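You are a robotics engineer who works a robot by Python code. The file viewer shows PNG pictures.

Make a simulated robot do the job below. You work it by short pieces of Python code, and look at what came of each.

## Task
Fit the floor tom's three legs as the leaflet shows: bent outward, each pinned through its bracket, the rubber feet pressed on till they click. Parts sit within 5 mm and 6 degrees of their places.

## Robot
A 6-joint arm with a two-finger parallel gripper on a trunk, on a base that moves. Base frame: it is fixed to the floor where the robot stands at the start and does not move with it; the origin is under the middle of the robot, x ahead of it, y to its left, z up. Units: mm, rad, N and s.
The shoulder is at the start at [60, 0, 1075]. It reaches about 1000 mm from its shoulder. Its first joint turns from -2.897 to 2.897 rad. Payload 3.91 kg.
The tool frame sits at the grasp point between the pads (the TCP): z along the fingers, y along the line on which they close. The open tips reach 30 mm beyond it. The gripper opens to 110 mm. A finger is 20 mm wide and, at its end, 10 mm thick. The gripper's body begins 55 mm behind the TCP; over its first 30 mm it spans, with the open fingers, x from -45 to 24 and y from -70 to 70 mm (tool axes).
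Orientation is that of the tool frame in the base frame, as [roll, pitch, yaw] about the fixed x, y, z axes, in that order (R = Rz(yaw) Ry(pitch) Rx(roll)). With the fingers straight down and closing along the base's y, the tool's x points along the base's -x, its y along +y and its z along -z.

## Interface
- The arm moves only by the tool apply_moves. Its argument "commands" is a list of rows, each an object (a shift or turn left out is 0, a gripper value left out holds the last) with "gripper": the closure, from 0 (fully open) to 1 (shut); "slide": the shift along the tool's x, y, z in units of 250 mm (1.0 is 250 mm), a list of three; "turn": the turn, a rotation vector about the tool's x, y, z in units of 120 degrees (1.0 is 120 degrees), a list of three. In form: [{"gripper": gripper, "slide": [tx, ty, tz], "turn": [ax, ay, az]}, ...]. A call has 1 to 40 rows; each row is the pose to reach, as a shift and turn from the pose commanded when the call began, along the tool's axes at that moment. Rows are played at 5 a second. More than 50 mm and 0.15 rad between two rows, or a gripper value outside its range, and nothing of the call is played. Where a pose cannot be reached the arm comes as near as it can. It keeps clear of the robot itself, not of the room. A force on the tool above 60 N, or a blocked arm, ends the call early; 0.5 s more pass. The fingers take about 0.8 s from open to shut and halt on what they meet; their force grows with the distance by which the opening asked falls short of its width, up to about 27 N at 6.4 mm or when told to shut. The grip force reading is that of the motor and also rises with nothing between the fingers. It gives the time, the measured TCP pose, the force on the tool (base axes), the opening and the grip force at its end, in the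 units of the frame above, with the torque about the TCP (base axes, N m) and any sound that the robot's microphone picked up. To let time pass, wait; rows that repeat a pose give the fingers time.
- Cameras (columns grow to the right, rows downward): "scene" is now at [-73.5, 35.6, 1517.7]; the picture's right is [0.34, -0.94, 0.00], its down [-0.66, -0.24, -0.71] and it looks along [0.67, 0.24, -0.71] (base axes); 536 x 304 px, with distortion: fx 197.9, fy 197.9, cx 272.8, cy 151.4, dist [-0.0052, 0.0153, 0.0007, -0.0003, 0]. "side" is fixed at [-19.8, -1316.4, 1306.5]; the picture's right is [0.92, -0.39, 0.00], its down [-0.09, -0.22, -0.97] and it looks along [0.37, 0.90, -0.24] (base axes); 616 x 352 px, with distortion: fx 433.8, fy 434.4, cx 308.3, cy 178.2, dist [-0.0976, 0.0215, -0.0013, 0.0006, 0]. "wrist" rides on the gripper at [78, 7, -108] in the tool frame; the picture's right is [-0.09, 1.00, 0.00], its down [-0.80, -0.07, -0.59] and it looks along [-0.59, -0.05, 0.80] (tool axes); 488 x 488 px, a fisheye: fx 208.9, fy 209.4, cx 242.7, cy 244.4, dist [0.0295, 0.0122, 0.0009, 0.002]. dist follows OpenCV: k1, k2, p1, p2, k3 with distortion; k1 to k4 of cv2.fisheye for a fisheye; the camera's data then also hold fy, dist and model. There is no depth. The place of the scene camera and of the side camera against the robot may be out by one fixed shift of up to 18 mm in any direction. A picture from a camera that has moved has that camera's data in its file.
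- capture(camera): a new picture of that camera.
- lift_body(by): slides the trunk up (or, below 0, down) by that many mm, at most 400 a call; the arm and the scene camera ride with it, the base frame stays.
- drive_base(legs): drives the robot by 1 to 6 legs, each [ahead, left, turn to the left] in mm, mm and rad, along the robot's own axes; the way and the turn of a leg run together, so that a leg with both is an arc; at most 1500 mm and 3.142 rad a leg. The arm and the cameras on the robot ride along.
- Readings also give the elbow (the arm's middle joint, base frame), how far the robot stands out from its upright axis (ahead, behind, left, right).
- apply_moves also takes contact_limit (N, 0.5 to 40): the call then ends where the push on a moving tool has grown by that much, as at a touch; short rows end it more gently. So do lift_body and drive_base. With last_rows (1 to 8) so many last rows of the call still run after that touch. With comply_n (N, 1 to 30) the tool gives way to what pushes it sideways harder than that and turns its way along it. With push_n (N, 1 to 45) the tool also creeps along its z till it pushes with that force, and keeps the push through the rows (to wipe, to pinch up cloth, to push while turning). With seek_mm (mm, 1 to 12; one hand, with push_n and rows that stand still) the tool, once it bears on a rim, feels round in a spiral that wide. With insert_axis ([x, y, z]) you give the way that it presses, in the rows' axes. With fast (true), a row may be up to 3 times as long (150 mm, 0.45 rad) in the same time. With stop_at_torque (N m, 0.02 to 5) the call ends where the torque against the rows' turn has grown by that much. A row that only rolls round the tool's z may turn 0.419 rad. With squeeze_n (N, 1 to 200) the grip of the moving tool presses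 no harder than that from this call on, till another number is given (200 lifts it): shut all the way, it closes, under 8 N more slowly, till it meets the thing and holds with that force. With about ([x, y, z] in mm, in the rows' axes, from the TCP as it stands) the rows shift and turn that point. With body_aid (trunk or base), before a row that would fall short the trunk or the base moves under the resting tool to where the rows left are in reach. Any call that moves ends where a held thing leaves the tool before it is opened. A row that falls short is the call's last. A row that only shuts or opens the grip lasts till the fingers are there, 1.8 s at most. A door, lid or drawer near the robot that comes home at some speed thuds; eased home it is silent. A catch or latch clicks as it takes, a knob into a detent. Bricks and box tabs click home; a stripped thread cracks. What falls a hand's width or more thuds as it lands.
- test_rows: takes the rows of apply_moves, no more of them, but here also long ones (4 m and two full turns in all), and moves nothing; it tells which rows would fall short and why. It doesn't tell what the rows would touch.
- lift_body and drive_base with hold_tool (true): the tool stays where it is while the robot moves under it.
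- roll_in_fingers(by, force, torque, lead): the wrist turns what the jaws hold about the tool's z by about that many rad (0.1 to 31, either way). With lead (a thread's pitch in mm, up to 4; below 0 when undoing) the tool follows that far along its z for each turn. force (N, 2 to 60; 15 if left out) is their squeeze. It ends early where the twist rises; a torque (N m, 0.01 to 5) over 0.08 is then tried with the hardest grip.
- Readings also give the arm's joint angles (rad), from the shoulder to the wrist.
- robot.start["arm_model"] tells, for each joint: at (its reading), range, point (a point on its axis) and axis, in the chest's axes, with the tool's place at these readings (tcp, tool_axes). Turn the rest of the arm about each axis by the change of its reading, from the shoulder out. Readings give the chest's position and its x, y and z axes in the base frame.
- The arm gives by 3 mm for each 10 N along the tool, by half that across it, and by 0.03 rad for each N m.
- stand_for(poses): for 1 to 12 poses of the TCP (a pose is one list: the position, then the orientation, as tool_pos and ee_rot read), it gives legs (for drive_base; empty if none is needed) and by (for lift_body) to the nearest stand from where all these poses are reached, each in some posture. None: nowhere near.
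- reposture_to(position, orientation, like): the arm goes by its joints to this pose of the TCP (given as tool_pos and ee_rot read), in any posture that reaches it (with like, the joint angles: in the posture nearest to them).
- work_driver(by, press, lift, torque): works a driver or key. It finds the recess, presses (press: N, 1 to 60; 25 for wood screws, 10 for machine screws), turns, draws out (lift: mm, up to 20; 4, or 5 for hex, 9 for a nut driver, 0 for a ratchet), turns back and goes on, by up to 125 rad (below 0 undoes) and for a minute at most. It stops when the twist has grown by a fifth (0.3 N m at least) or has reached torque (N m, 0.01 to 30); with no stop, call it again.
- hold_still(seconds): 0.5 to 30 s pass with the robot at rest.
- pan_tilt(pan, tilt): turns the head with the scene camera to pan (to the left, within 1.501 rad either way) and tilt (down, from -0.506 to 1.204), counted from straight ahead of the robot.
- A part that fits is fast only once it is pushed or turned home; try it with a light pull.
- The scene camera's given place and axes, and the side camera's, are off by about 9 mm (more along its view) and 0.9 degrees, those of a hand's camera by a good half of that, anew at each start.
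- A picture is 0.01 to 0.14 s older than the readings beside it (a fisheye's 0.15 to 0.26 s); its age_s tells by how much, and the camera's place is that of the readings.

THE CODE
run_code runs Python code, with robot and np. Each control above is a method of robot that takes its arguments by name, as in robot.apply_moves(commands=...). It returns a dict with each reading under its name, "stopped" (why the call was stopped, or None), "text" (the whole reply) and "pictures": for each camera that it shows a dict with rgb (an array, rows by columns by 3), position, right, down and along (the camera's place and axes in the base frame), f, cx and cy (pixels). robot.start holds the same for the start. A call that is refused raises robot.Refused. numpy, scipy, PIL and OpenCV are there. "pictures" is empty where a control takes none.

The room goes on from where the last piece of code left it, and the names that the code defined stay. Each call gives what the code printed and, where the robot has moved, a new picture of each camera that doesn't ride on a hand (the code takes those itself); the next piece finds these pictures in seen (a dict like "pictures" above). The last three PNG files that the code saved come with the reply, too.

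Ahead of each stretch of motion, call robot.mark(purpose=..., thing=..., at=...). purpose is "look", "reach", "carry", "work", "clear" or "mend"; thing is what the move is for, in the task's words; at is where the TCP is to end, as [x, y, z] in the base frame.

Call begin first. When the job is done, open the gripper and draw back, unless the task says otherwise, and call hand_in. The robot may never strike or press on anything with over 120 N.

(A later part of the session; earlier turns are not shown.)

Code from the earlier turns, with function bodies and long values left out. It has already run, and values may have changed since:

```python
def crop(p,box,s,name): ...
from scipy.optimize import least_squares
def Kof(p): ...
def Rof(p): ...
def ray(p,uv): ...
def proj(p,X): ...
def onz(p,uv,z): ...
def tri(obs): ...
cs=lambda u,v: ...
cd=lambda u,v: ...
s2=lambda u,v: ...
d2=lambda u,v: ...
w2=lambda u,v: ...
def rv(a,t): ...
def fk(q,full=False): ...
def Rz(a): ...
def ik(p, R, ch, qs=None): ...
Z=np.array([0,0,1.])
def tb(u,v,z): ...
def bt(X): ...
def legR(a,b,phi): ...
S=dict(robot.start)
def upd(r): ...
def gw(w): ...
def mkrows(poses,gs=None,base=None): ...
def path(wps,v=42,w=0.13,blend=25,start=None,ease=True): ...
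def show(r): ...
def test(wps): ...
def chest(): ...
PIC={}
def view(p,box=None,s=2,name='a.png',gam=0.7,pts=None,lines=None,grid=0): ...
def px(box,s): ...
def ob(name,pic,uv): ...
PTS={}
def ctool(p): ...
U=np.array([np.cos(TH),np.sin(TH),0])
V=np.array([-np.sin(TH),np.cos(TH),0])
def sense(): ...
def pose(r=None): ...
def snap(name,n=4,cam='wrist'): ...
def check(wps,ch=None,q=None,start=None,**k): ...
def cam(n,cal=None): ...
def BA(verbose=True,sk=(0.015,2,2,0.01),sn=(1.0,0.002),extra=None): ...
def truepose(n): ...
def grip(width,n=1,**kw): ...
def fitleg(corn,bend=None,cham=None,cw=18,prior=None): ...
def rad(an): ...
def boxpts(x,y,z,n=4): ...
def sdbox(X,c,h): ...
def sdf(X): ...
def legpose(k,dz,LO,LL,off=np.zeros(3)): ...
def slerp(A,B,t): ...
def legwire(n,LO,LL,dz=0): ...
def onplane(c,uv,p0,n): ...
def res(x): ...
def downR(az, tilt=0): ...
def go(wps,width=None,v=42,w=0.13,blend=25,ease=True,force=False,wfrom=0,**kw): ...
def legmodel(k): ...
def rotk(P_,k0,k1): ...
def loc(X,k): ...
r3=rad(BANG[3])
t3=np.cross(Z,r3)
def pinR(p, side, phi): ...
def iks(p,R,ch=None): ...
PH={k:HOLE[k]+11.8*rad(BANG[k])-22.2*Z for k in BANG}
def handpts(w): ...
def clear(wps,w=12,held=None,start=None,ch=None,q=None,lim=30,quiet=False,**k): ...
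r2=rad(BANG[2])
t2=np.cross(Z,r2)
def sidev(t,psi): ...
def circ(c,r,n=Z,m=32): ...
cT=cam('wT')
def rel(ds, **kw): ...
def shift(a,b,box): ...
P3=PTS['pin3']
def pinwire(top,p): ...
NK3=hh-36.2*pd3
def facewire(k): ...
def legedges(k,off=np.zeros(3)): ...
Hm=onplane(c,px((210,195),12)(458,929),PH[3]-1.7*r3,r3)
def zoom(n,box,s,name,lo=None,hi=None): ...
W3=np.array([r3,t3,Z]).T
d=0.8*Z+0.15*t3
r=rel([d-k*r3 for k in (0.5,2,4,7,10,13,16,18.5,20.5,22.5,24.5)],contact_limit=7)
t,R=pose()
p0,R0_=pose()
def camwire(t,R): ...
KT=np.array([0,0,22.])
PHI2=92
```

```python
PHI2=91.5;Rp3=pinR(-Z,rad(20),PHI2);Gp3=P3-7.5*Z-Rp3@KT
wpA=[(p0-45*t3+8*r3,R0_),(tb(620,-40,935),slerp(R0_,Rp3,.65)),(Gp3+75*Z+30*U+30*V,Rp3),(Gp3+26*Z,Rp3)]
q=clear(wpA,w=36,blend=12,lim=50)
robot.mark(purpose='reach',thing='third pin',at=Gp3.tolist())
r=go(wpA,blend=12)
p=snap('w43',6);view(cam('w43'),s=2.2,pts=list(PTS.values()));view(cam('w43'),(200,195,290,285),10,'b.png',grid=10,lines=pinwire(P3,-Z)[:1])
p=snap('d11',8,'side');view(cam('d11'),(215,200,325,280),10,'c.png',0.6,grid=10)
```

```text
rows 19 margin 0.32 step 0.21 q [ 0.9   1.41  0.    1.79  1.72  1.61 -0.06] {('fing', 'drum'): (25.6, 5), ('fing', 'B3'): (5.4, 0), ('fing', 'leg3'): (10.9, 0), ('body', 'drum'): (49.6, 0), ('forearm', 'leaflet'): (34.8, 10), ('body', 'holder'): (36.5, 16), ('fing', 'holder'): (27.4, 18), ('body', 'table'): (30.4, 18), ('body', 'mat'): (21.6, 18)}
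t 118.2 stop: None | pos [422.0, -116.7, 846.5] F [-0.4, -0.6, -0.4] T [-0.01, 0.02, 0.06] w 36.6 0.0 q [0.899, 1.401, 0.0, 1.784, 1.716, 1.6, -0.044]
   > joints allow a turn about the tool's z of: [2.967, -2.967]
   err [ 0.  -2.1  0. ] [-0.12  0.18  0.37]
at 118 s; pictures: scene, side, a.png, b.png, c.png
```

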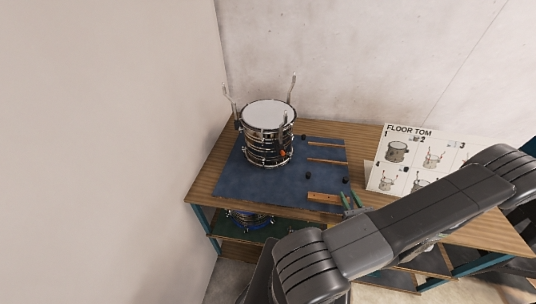

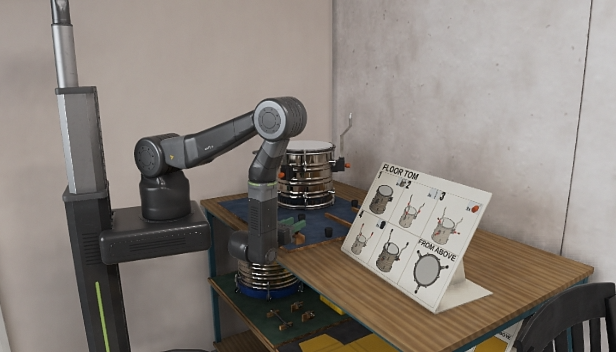

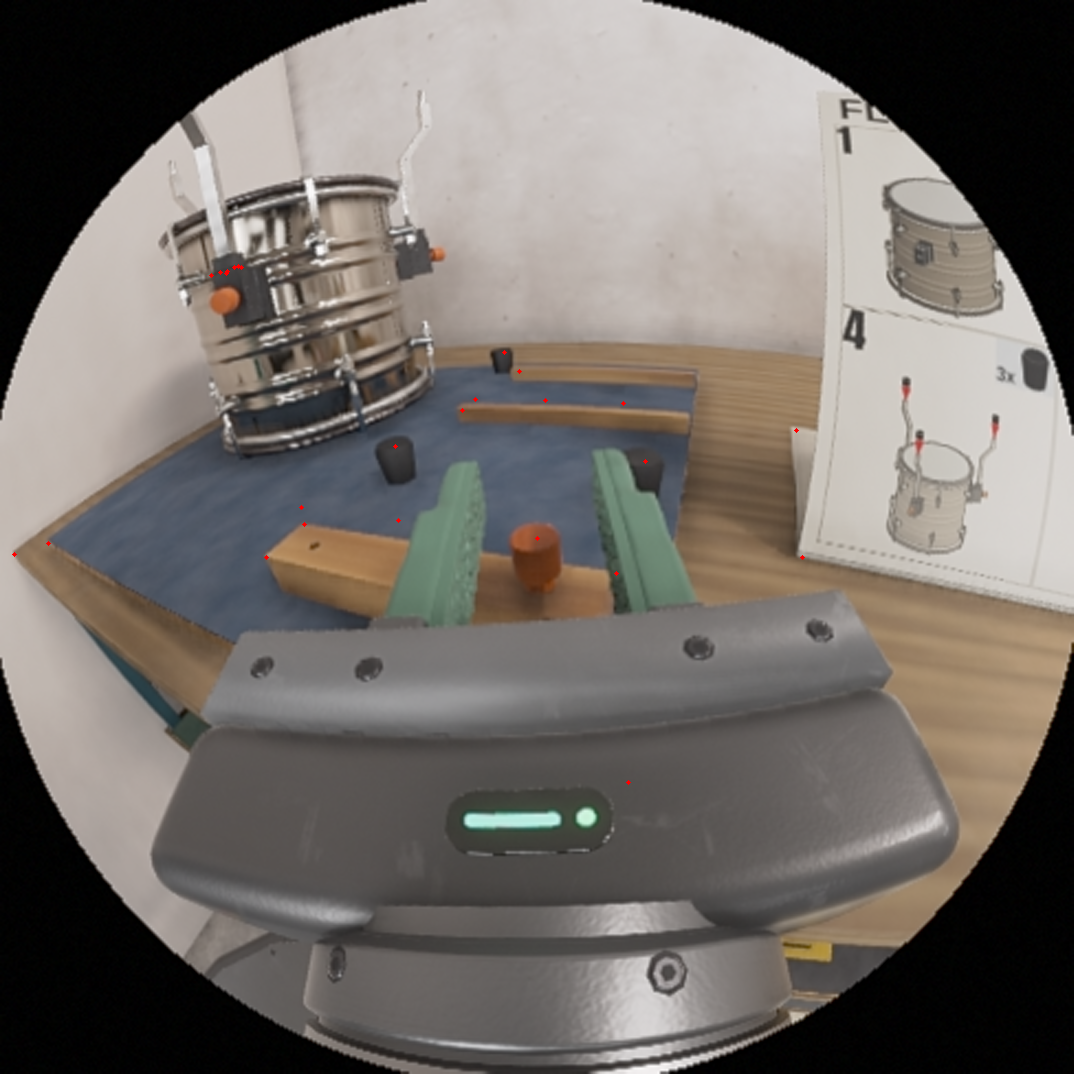

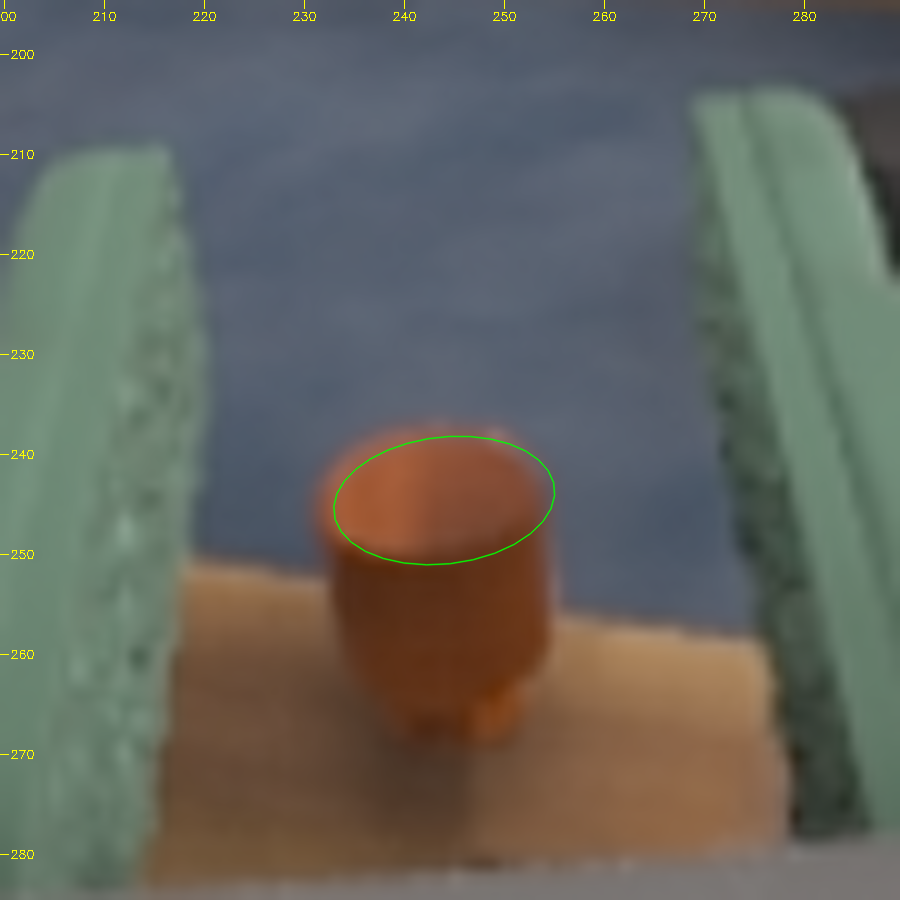

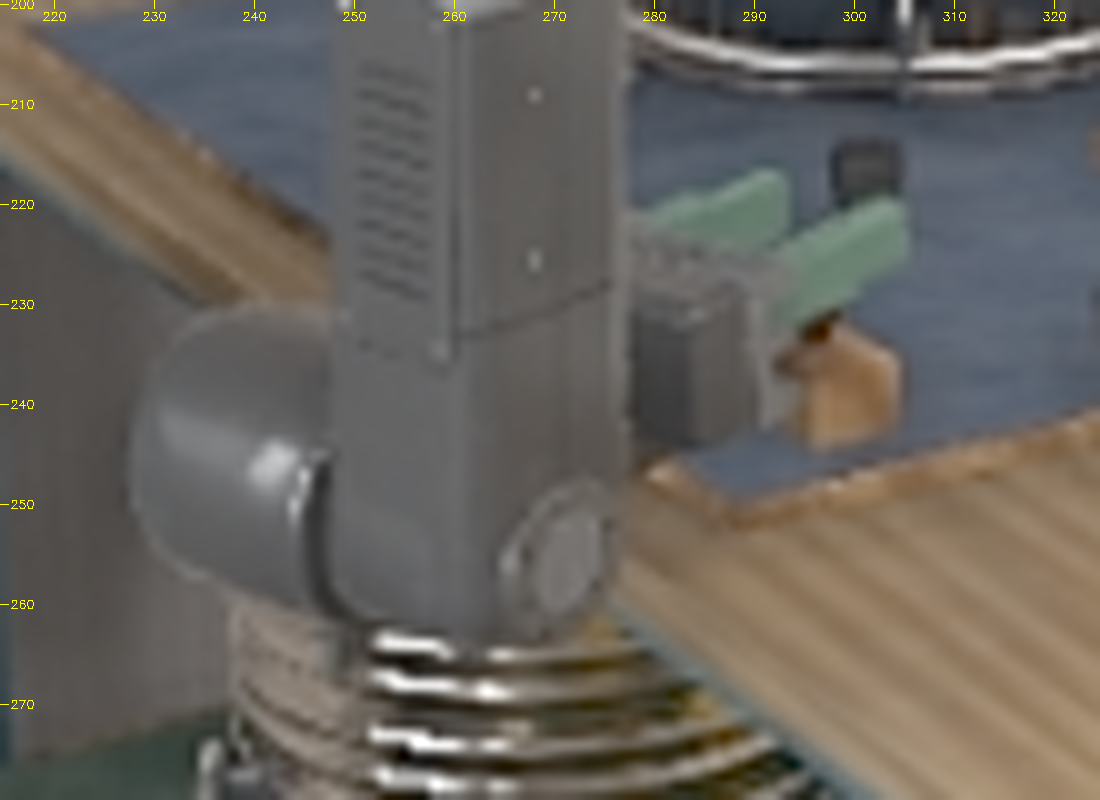

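```python
P3m=onz(cam('w43'),px((200,195),10)(432,493),P3[2]+0.3);print(P3m-P3)
Gp3=P3m-7.5*Z-Rp3@KT
r=go([(Gp3,Rp3)],v=8,contact_limit=6)
if not r['stopped']:
    grip(0)
    robot.mark(purpose='carry',thing='third pin',at=(PH[2]+15*r2-22*U).tolist())
    p0,R0_=pose()
    r=go([(p0+34*Z,R0_)],v=9,contact_limit=15)
    p=snap('w44',8);view(cam('w44'),(210,195,280,285),12,'b.png',grid=10)
    print(pose()[0]-p0)
```

```text
[-0.2    0.869  0.3  ]
t 119.9 stop: None | pos [423.6, -112.2, 820.3] F [-0.1, -0.8, -0.3] T [0.01, 0.0, 0.0] w 36.6 0.1 q [0.894, 1.478, 0.0, 1.742, 1.73, 1.616, -0.08]
   > joints allow a turn about the tool's z of: [2.967, -2.793]
   err [ 0.7 -1.1 -1.7] [ 0.15 -0.26 -0.26]
t 120.7 stop: None | pos [423.9, -112.0, 820.7] F [-1.0, 0.5, 0.1] T [0.01, -0.02, 0.02] w 16.5 27.4 q [0.892, 1.478, 0.0, 1.742, 1.73, 1.616, -0.079]
   > mean force: [-0.18, -0.04, 0.28]
   > joints allow a turn about the tool's z of: [2.967, -2.793]
t 122.7 stop: None | pos [423.9, -111.3, 856.3] F [0.5, 0.1, -0.2] T [-0.04, 0.0, 0.02] w 16.5 26.7 q [0.892, 1.388, 0.0, 1.806, 1.731, 1.611, -0.052]
   > joints allow a turn about the tool's z of: [2.967, -2.967]
   err [ 0.4  0.9 -0. ] [-0.08  0.02 -0.09]
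[ 0.362  0.86  33.981]
at 123 s; pictures: scene, side, b.png
```

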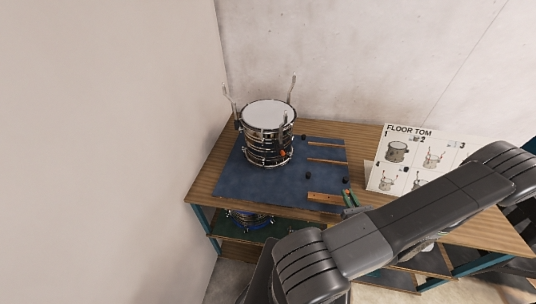

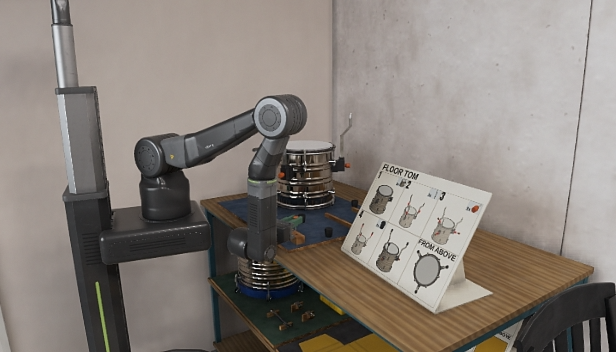

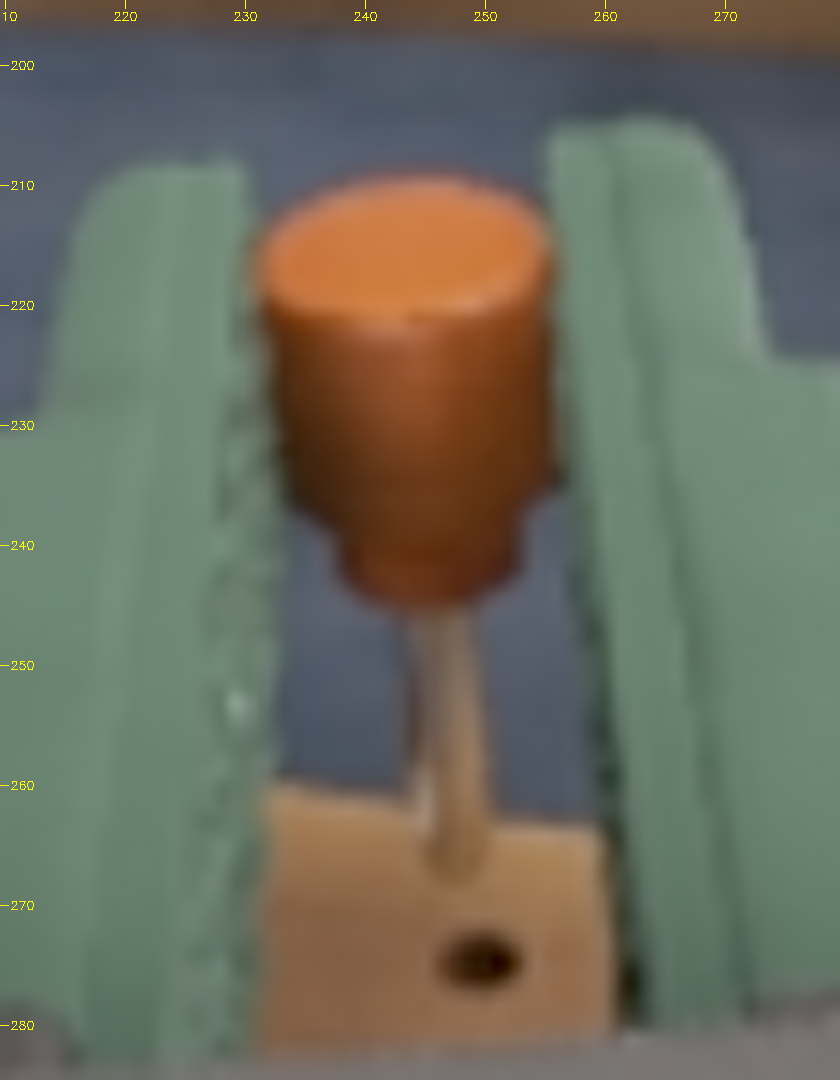

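```python
f=px((210,195),12);pd2=Rp3.T@-Z
c=cam('w44');t,R=PIC['w44']['tool'];hh=(onz(c,f(481,961),807)-t)@R;top=onplane(cT,f(403,247),hh-56.5*pd2,pd2);print(hh,top,top+56.5*pd2,KT-7.5*pd2)
nrm=np.cross(pd2,[0,1,0]);tipt=onplane(cT,f(457,872),KT,nrm);top2=onplane(cT,f(403,247),KT,nrm);h2=onplane(cT,f(481,961),KT,nrm);print(top2,tipt,h2)
NK2=top2+22.5*pd2;NK2[1]=tipt[1]
HP=np.array([top2,NK2,tipt])
p0,R0_=pose();qa=np.array(S['joint angles']);ch=chest()
def wfk(q): p,R=fk(q);return Rz(ch[3])@p+ch[:3],Rz(ch[3])@R
for psi in (0,15):
    Ri2=pinR(-r2,sidev(-t2,psi),PHI2);Pi2=PH[2]+30*r2-Ri2@NK2
    Rpre=Rz(np.radians(12))@Ri2;Ppre=Pi2-70*U-8*V+5*Z
    sol=iks(Ppre,Rpre);print(psi,sol)
    qb=[s_[0] for s_ in sol if s_[0][5]<0][0]
    qm=(qa+qb)/2+np.array([0,-0.28,0,0.5,0,0,0])
    qs=[(1-s_)*(1-2*s_)*qa+4*s_*(1-s_)*qm+s_*(2*s_-1)*qb for s_ in np.linspace(0,1,13)[1:-1]]
    wpB=[wfk(q) for q in qs]+[(Ppre,Rpre)]
    print(np.array([bt(w_[0]) for w_ in wpB]).round().tolist())
    q=clear(wpB,w=17,held=HP,lim=50,blend=10);test(wpB)
    clear([(Pi2,Ri2),(Pi2-30*r2,Ri2)],w=17,held=HP,lim=50,blend=0,start=wpB[-1],q=q,v=10)
```

```text
[-47.879   0.306  19.381] [ 8.651  0.33  18.949] [-47.829   0.33   17.47 ] [ 7.497  0.    22.196]
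[ 6.923  0.17  22.181] [-40.72   -0.754  20.934] [-49.18    0.241  20.712]
0 [(array([-1.1 ,  1.14,  0.  ,  1.47,  0.77, -1.17,  1.21]), 0.83), (array([-0.88,  1.17,  0.  ,  1.66, -2.64,  1.3 , -1.72]), 0.22)]
[[390.0, -97.0, 854.0], [357.0, -29.0, 847.0], [315.0, 11.0, 834.0], [278.0, 22.0, 819.0], [263.0, 12.0, 804.0], [277.0, -6.0, 792.0], [322.0, -15.0, 787.0], [390.0, -0.0, 793.0], [469.0, 49.0, 811.0], [538.0, 135.0, 843.0], [579.0, 251.0, 887.0], [578.0, 382.0, 941.0]]
rows 33 margin 0.43 step 0.26 q [-1.1   1.14  0.    1.47  0.77 -1.17  1.21] {('fing', 'holder'): (16.0, 19), ('body', 'table'): (38.8, 0), ('body', 'mat'): (28.3, 0), ('body', 'holder'): (34.3, 3), ('held', 'table'): (-2.5, 18), ('held', 'mat'): (-5.0, 19), ('held', 'holder'): (1.3, 2), ('fing', 'mat'): (-5.9, 21), ('fing', 'table'): (-12.9, 19), ('body', 'B1'): (-0.4, 24), ('body', 'leg1'): (4.9, 24), ('fing', 'drum'): (-51.7, 26), ('body', 'drum'): (-2.3, 26), ('held', 'drum'): (-51.4, 27), ('fing', 'B1'): (31.8, 24), ('fing', 'leg1'): (33.3, 24), ('fing', 'B2'): (43.7, 29), ('held', 'B2'): (49.2, 32)}
every row is in reach
rows 13 margin 0.84 step 0.04 q [-1.01  1.2   0.    1.26  0.95 -1.12  1.03] {('cam', 'wall'): (15.7, 8), ('held', 'B2'): (-12.0, 10), ('held', 'drum'): (14.3, 12), ('held', 'leg2'): (-6.5, 10), ('fing', 'B2'): (6.9, 12), ('forearm', 'wall'): (15.4, 8), ('fing', 'leg2'): (12.9, 12), ('body', 'drum'): (27.8, 12), ('fing', 'drum'): (45.0, 12)}
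15 [(array([-1.07,  1.01,  0.  ,  1.47,  0.94, -0.84,  1.04]), 1.05), (array([-0.88,  1.04,  0.  ,  1.69, -2.57,  0.95, -1.79]), 0.3)]
[[395.0, -101.0, 862.0], [370.0, -33.0, 862.0], [334.0, 12.0, 854.0], [302.0, 33.0, 842.0], [285.0, 35.0, 829.0], [292.0, 28.0, 816.0], [325.0, 24.0, 809.0], [381.0, 38.0, 810.0], [449.0, 79.0, 823.0], [516.0, 153.0, 850.0], [565.0, 257.0, 892.0], [579.0, 382.0, 946.0]]
rows 30 margin 0.42 step 0.2 q [-1.07  1.01  0.    1.47  0.94 -0.84  1.04] {('fing', 'holder'): (29.3, 5), ('body', 'table'): (39.9, 0), ('body', 'mat'): (29.2, 0), ('body', 'holder'): (37.3, 2), ('held', 'table'): (13.0, 16), ('held', 'mat'): (5.7, 17), ('held', 'holder'): (4.7, 0), ('fing', 'mat'): (-3.6, 17), ('fing', 'table'): (6.3, 17), ('body', 'B1'): (4.8, 21), ('body', 'drum'): (-4.7, 24), ('body', 'leg1'): (12.4, 21), ('fing', 'drum'): (-33.9, 24), ('fing', 'B1'): (41.8, 21), ('fing', 'leg1'): (46.4, 21), ('held', 'drum'): (-32.6, 25), ('fing', 'B2'): (46.2, 27), ('cam', 'wall'): (48.2, 29), ('held', 'B2'): (49.2, 29)}
every row is in reach
rows 13 margin 0.96 step 0.04 q [-0.98  1.08  0.    1.26  1.17 -0.83  0.82] {('cam', 'wall'): (15.7, 8), ('held', 'B2'): (-12.0, 11), ('fing', 'B2'): (6.8, 12), ('held', 'drum'): (14.3, 12), ('held', 'leg2'): (-6.5, 10), ('forearm', 'wall'): (24.7, 8), ('fing', 'leg2'): (12.3, 12), ('body', 'drum'): (22.9, 12), ('body', 'leg2'): (47.1, 12), ('fing', 'drum'): (44.9, 12)}
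at 123 s; pictures: scene, side
```

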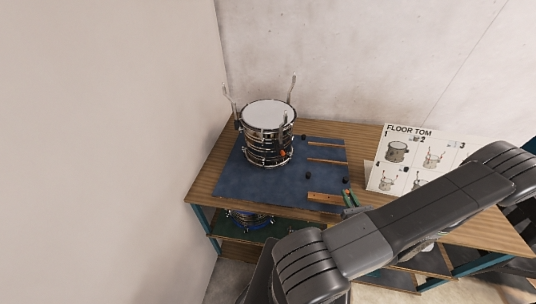

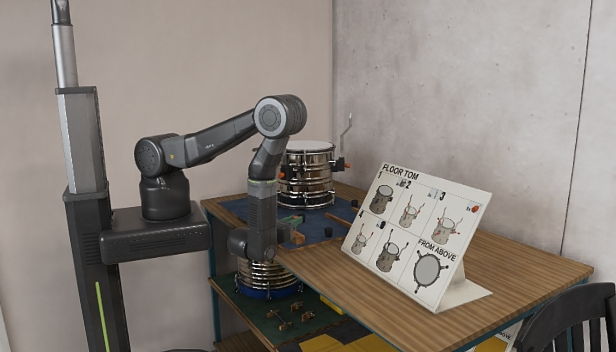

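```python
from scipy.interpolate import CubicSpline
def hybrid(qa,qb,pts,n=24):
    pts=np.array(pts);s_=np.r_[0,np.cumsum(np.linalg.norm(np.diff(pts,axis=0),axis=1))];sp=CubicSpline(s_/s_[-1],pts,bc_type='natural');out=[];q=qa.copy();Q=[]
    for u_ in np.linspace(0,1,n+1)[1:-1]:
        q[4:]=qa[4:]+(qb[4:]-qa[4:])*u_
        def res(x): qq=q.copy();qq[[0,1,3]]=x;return wfk(qq)[0]-sp(u_)
        q[[0,1,3]]=least_squares(res,q[[0,1,3]]).x;out.append(wfk(q));Q.append(q.copy())
    return out,np.array(Q)
for psi in (25,32):
    Ri2=pinR(-r2,sidev(-t2,psi),PHI2);Pi2=PH[2]+30*r2-Ri2@NK2
    Rpre=Rz(np.radians(12))@Ri2;Ppre=Pi2-70*U-8*V+15*Z
    sol=iks(Ppre,Rpre);qb=[s_[0] for s_ in sol if s_[0][5]<0][0]
    wpB,Q=hybrid(qa,qb,[p0,tb(395,-60,900),tb(400,130,940),tb(465,305,955),Ppre]);wpB.append((Ppre,Rpre))
    print(psi,Q[::3].round(2))
    q=clear(wpB,w=17,held=HP,lim=50,blend=5);test(wpB)
    clear([(Pi2,Ri2),(Pi2-30*r2,Ri2)],w=17,held=HP,lim=50,blend=0,start=wpB[-1],q=qb,v=10)
```

```text
25 [[ 0.85  1.32  0.    1.87  1.71  1.52 -0.02]
 [ 0.64  1.07  0.    2.01  1.64  1.24  0.09]
 [ 0.33  0.81  0.    2.07  1.57  0.96  0.19]
 [-0.06  0.62  0.    2.07  1.51  0.69  0.29]
 [-0.45  0.54  0.    2.01  1.44  0.41  0.39]
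 [-0.75  0.56  0.    1.91  1.37  0.13  0.5 ]
 [-0.93  0.66  0.    1.76  1.3  -0.15  0.6 ]
 [-1.01  0.8   0.    1.58  1.24 -0.42  0.7 ]]
rows 23 margin 0.43 step 0.15 q [-1.03  0.91  0.    1.43  1.19 -0.61  0.77] {('fing', 'holder'): (37.5, 0), ('body', 'table'): (42.6, 0), ('body', 'mat'): (31.9, 0), ('held', 'table'): (47.1, 0), ('held', 'mat'): (36.1, 0), ('held', 'holder'): (7.1, 0), ('body', 'holder'): (48.6, 1), ('cam', 'wall'): (45.7, 22), ('held', 'B2'): (49.1, 22)}
every row is in reach
rows 13 margin 1.02 step 0.04 q [-0.93  1.01  0.    1.23  1.42 -0.66  0.56] {('cam', 'wall'): (15.4, 8), ('held', 'B2'): (-12.0, 10), ('fing', 'B2'): (6.6, 12), ('held', 'drum'): (14.3, 12), ('held', 'leg2'): (-6.6, 10), ('fing', 'leg2'): (12.2, 12), ('forearm', 'wall'): (38.3, 8), ('body', 'drum'): (19.0, 12), ('body', 'leg2'): (31.1, 12), ('fing', 'drum'): (44.7, 12)}
32 [[ 0.85  1.32  0.    1.88  1.72  1.52 -0.03]
 [ 0.66  1.09  0.    2.03  1.69  1.26  0.03]
 [ 0.36  0.85  0.    2.1   1.65  1.    0.1 ]
 [-0.02  0.65  0.    2.1   1.62  0.74  0.17]
 [-0.39  0.56  0.    2.03  1.58  0.48  0.23]
 [-0.68  0.57  0.    1.91  1.55  0.22  0.3 ]
 [-0.86  0.65  0.    1.75  1.52 -0.04  0.36]
 [-0.95  0.77  0.    1.55  1.48 -0.31  0.43]]
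rows 22 margin 0.43 step 0.14 q [-0.98  0.87  0.    1.39  1.46 -0.48  0.47] {('fing', 'holder'): (37.9, 0), ('body', 'table'): (43.0, 0), ('body', 'mat'): (32.4, 0), ('body', 'holder'): (49.3, 1), ('held', 'table'): (47.4, 0), ('held', 'mat'): (36.4, 0), ('held', 'holder'): (7.4, 0), ('cam', 'wall'): (43.6, 21), ('held', 'B2'): (49.1, 21)}
every row is in reach
rows 13 margin 1.05 step 0.04 q [-0.88  0.98  0.    1.2   1.68 -0.57  0.3 ] {('cam', 'wall'): (15.4, 8), ('held', 'B2'): (-12.0, 10), ('fing', 'B2'): (6.6, 12), ('held', 'drum'): (14.3, 12), ('held', 'leg2'): (-6.6, 10), ('fing', 'leg2'): (12.2, 12), ('body', 'drum'): (16.2, 12), ('body', 'leg2'): (19.2, 12), ('fing', 'drum'): (44.6, 12)}
at 123 s; pictures: scene, side
```

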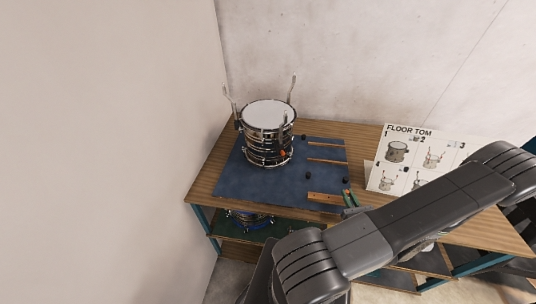

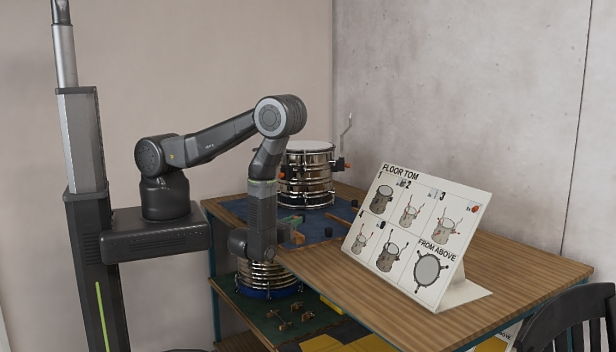

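```python
Ri2=pinR(-r2,sidev(-t2,25),PHI2);Pi2=PH[2]+30*r2-Ri2@NK2
Rpre=Rz(np.radians(9))@Ri2;Ppre=Pi2-65*U-6*V+10*Z
qb=[s_[0] for s_ in iks(Ppre,Rpre) if s_[0][5]<0][0]
wpB,Q=hybrid(qa,qb,[p0,tb(395,-70,910),tb(400,130,945),tb(465,305,955),Ppre]);wpB.append((Ppre,Rpre))
q=clear(wpB,w=17,held=HP,lim=50,blend=5)
r=go(wpB,blend=5)
p=snap('w45',10);view(cam('w45'),s=2.4,pts=[PTS['tab_nl'],PTS['mat_nl']],lines=[np.array([tb(u_,489.5,768) for u_ in np.linspace(330,1024,30)])]);view(cam('w45'),(210,195,280,285),12,'b.png',0.45,grid=10);view(cam('w45'),(210,130,410,285),6,'c.png',0.8,grid=10,lines=facewire(2)+legedges(2))
```

```text
rows 22 margin 0.43 step 0.16 q [-1.03  0.93  0.    1.4   1.26 -0.64  0.72] {('fing', 'holder'): (39.1, 0), ('body', 'table'): (44.3, 0), ('body', 'mat'): (33.6, 0), ('held', 'table'): (48.6, 0), ('held', 'mat'): (37.6, 0), ('held', 'holder'): (8.6, 0), ('cam', 'wall'): (37.3, 21), ('held', 'B2'): (46.0, 21)}
t 128.2 stop: None | pos [509.7, 479.8, 955.3] F [-0.1, -0.3, 0.3] T [0.02, 0.0, -0.01] w 16.4 26.9 q [-1.026, 0.929, 0.0, 1.412, 1.237, -0.639, 0.737]
   > joints allow a turn about the tool's z of: [2.269, -3.665]
   err [-3.7  0.1  0.6] [-0.21 -0.23  0.41]
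at 128 s; pictures: scene, side, a.png, b.png, c.png
```

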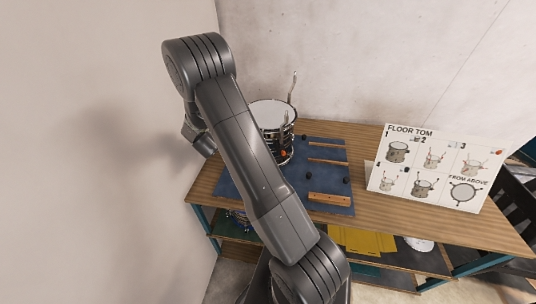

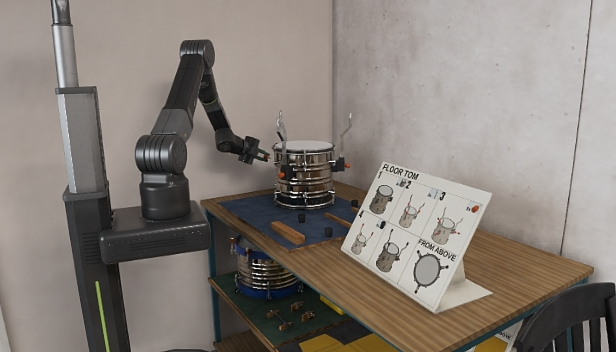

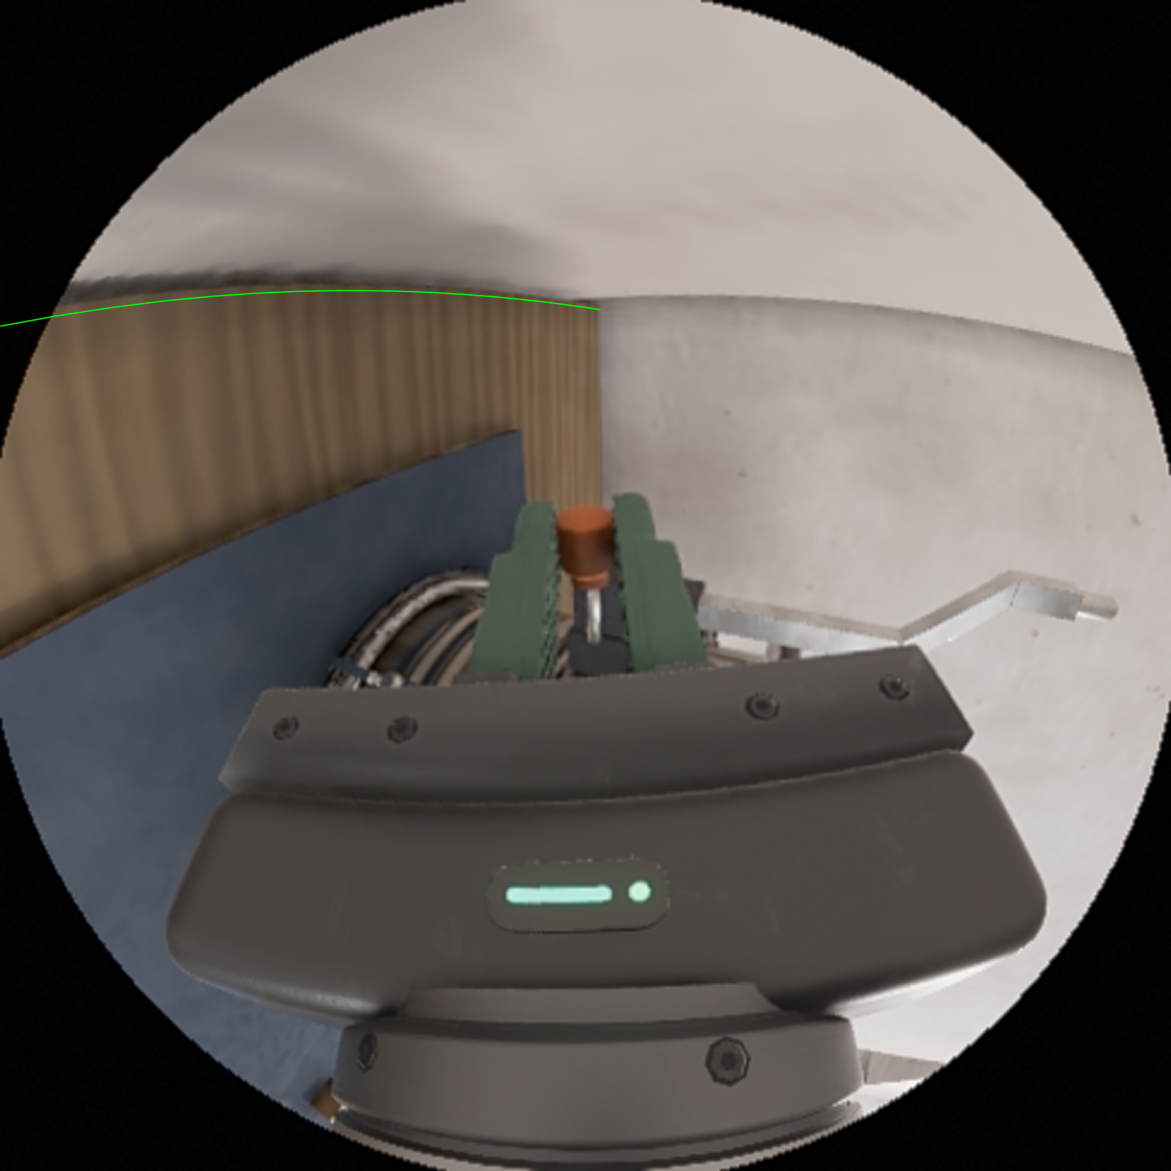

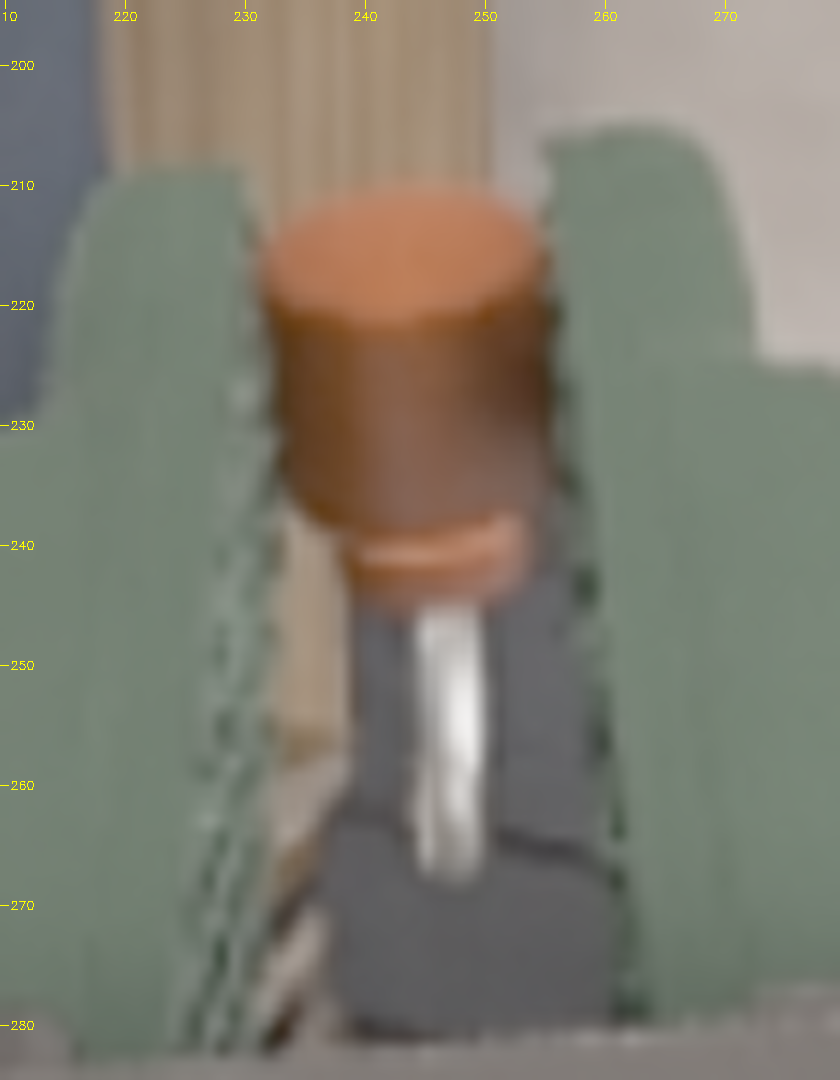

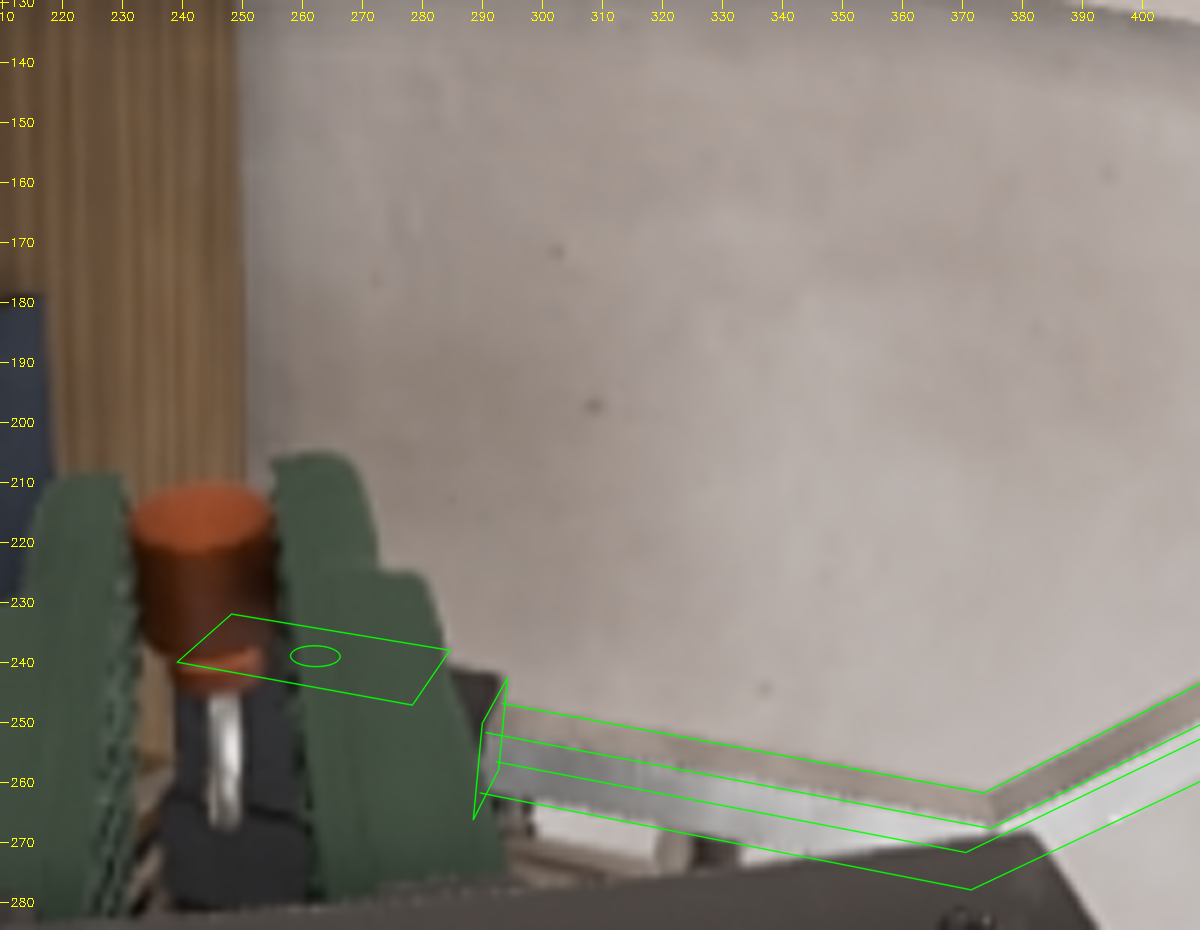

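```python
PH[2]=PH[2]+0.5*r2
A=PH[2]+33.5*r2-Ri2@NK2;B=PH[2]+31*r2-Ri2@NK2
r=go([(A,Ri2),(B,Ri2)],v=9,blend=3,contact_limit=5)
p=snap('w46',14);view(cam('w46'),(210,195,280,285),12,'a.png',0.45,grid=10);view(cam('w46'),(210,195,280,285),12,'b.png',0.45,grid=10,lines=facewire(2));view(cam('w46'),s=2.4,name='c.png',lines=legedges(2))
```

```text
t 131.7 stop: None | pos [577.0, 498.1, 943.7] F [-0.3, -0.1, 0.0] T [-0.01, -0.01, 0.0] w 16.4 27.4 q [-0.949, 1.038, 0.0, 1.159, 1.51, -0.675, 0.476]
   > joints allow a turn about the tool's z of: [2.443, -3.491]
   err [ 1.4  0.5 -1.1] [-0.21  0.25 -0.38]
at 132 s; pictures: scene, side, a.png, b.png, c.png
```

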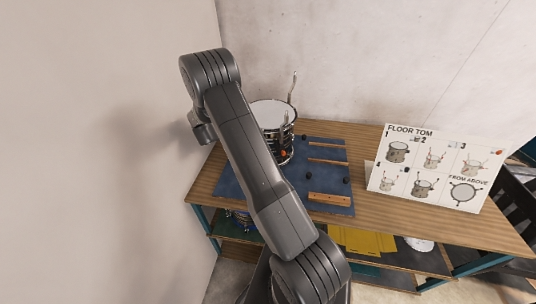

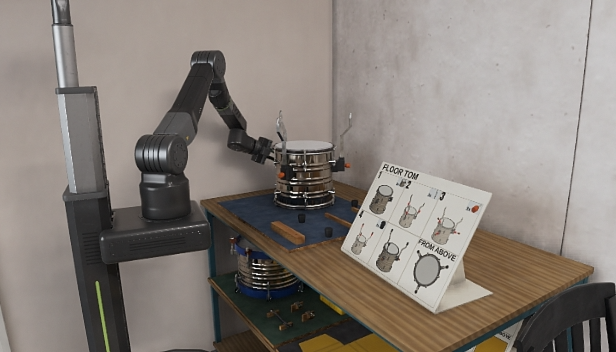

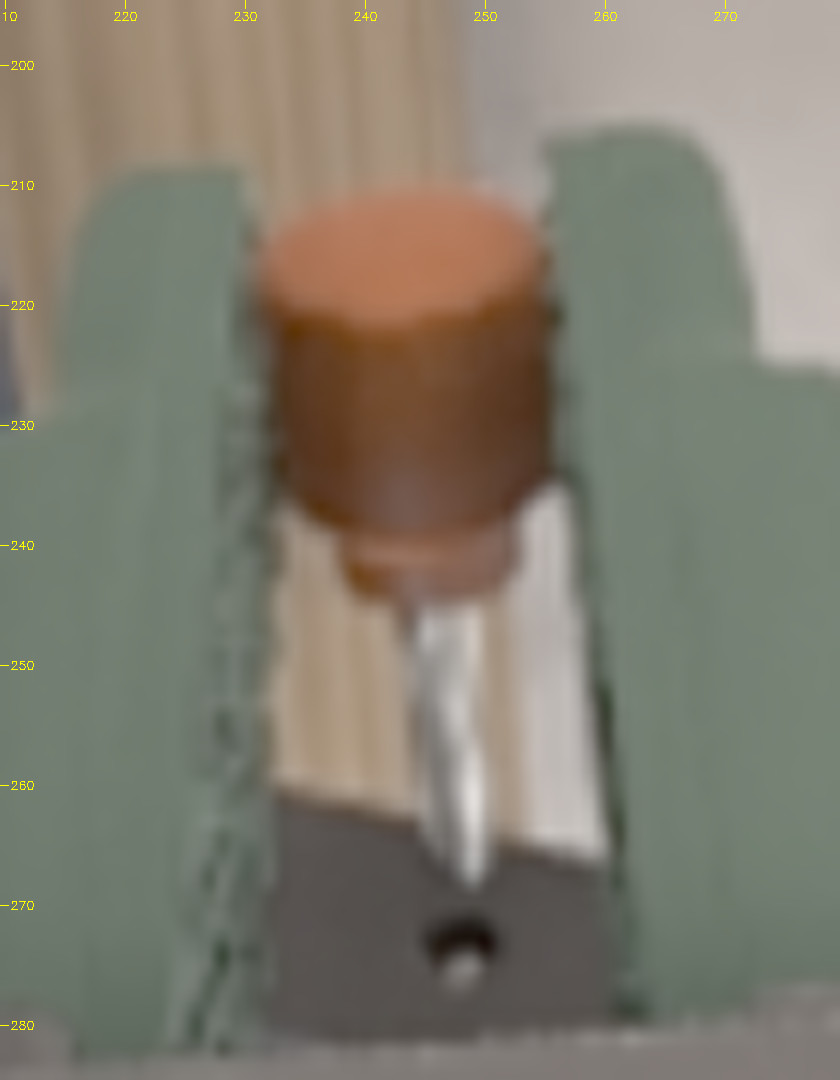

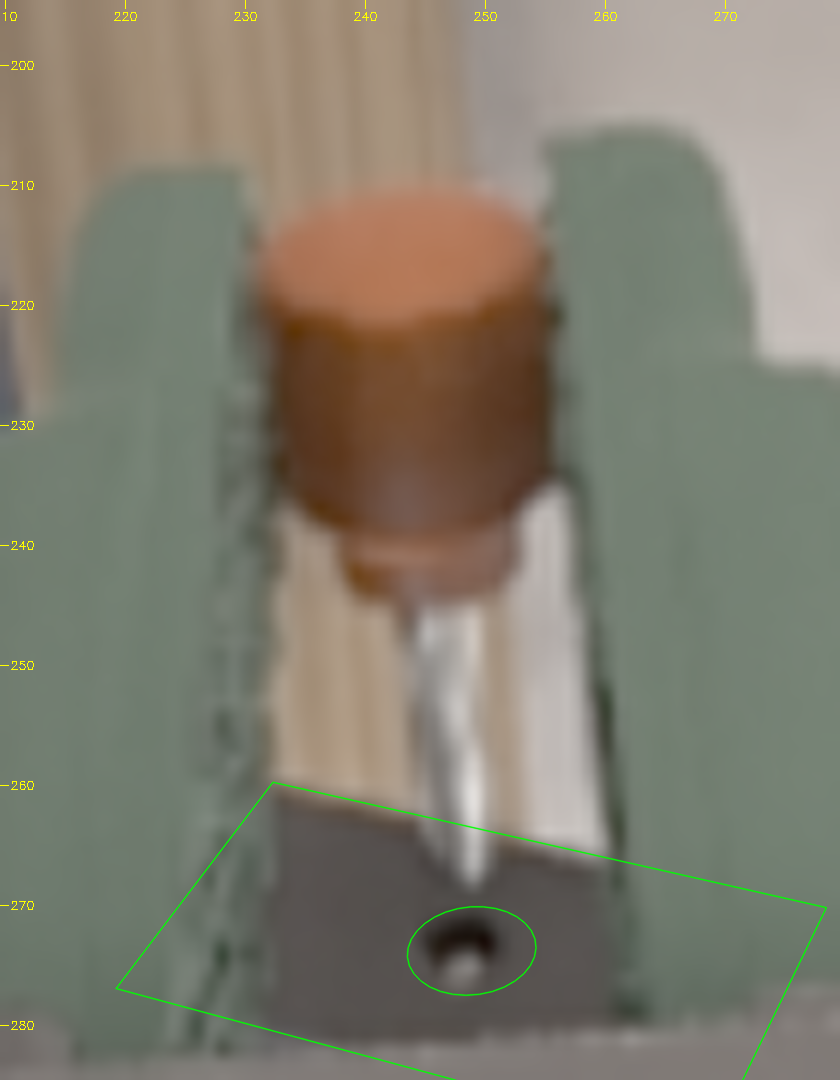

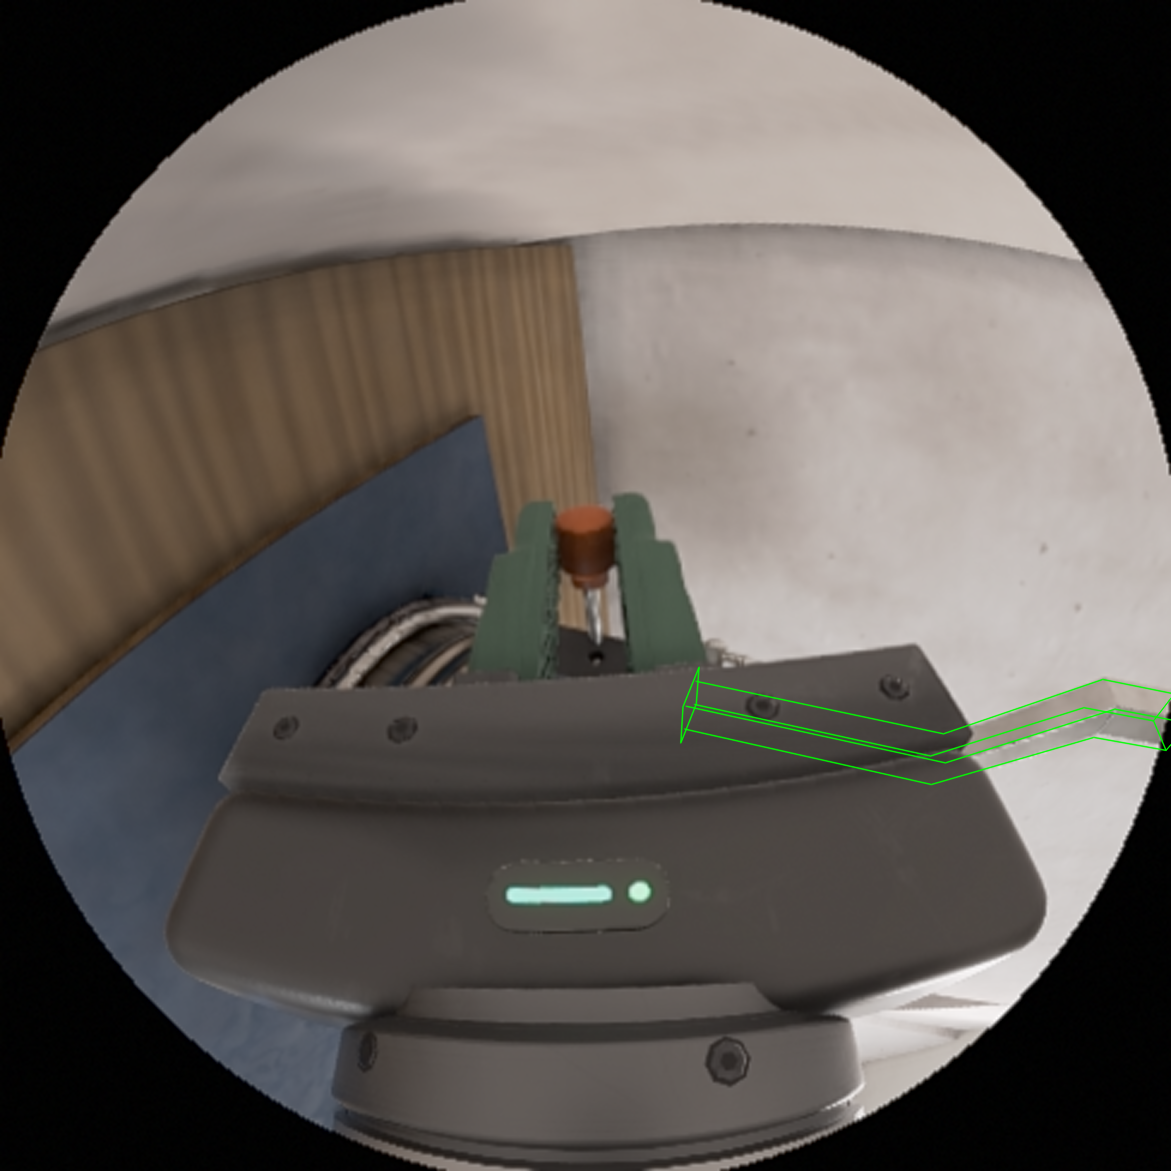

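```python
c=cam('w46');Hm=onplane(c,px((210,195),12)(462,952),PH[2],r2);t,R=pose();W2=np.array([r2,t2,Z]).T
tipw=t+R@tipt;e=Hm-tipw;gap=-(e@r2);d=e+gap*r2;print('gap',gap,'lateral (tool)',d@R)
d=d*0.8
robot.mark(purpose='work',thing='third pin',at=(t+d-31*r2).tolist())
r=rel([d*0.7-0.7*r2]+[d-k*r2 for k in (2,3.8,5.6,7.4,9.2,11,13,15.5,18.5,21.5,24.5,27.5,30,32,34,35.5)],contact_limit=7)
t,R=pose();print('neck gap',loc(t+R@NK2,2)-loc(Hm,2),'F',np.array(r['wrist_force'])@W2)
p=snap('w47',12);view(cam('w47'),(210,195,280,285),12,'a.png',0.45,grid=10)
```

```text
gap 5.94520288260769 lateral (tool) [ 0.032 -0.178 -1.682]
t 135.7 stop: stopped in row 17: the force on the tool changed by as much as was asked; the commanded pose now lies on the row's line, as far along as the tool got | pos [581.4, 466.7, 943.8] F [-1.0, 2.6, -0.2] T [0.01, -0.03, 0.07] w 16.4 27.3 q [-0.92, 1.007, 0.0, 1.239, 1.422, -0.654, 0.564]
   > joints allow a turn about the tool's z of: [2.443, -3.491]
   > stopped in row 17: the force on the tool changed by as much as was asked; the commanded pose now lies on the row's line, as far along as the tool got
neck gap [-0.3 -1.7 -0.2] F [ 2.728  0.562 -0.2  ]
at 136 s; pictures: scene, side, a.png
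```

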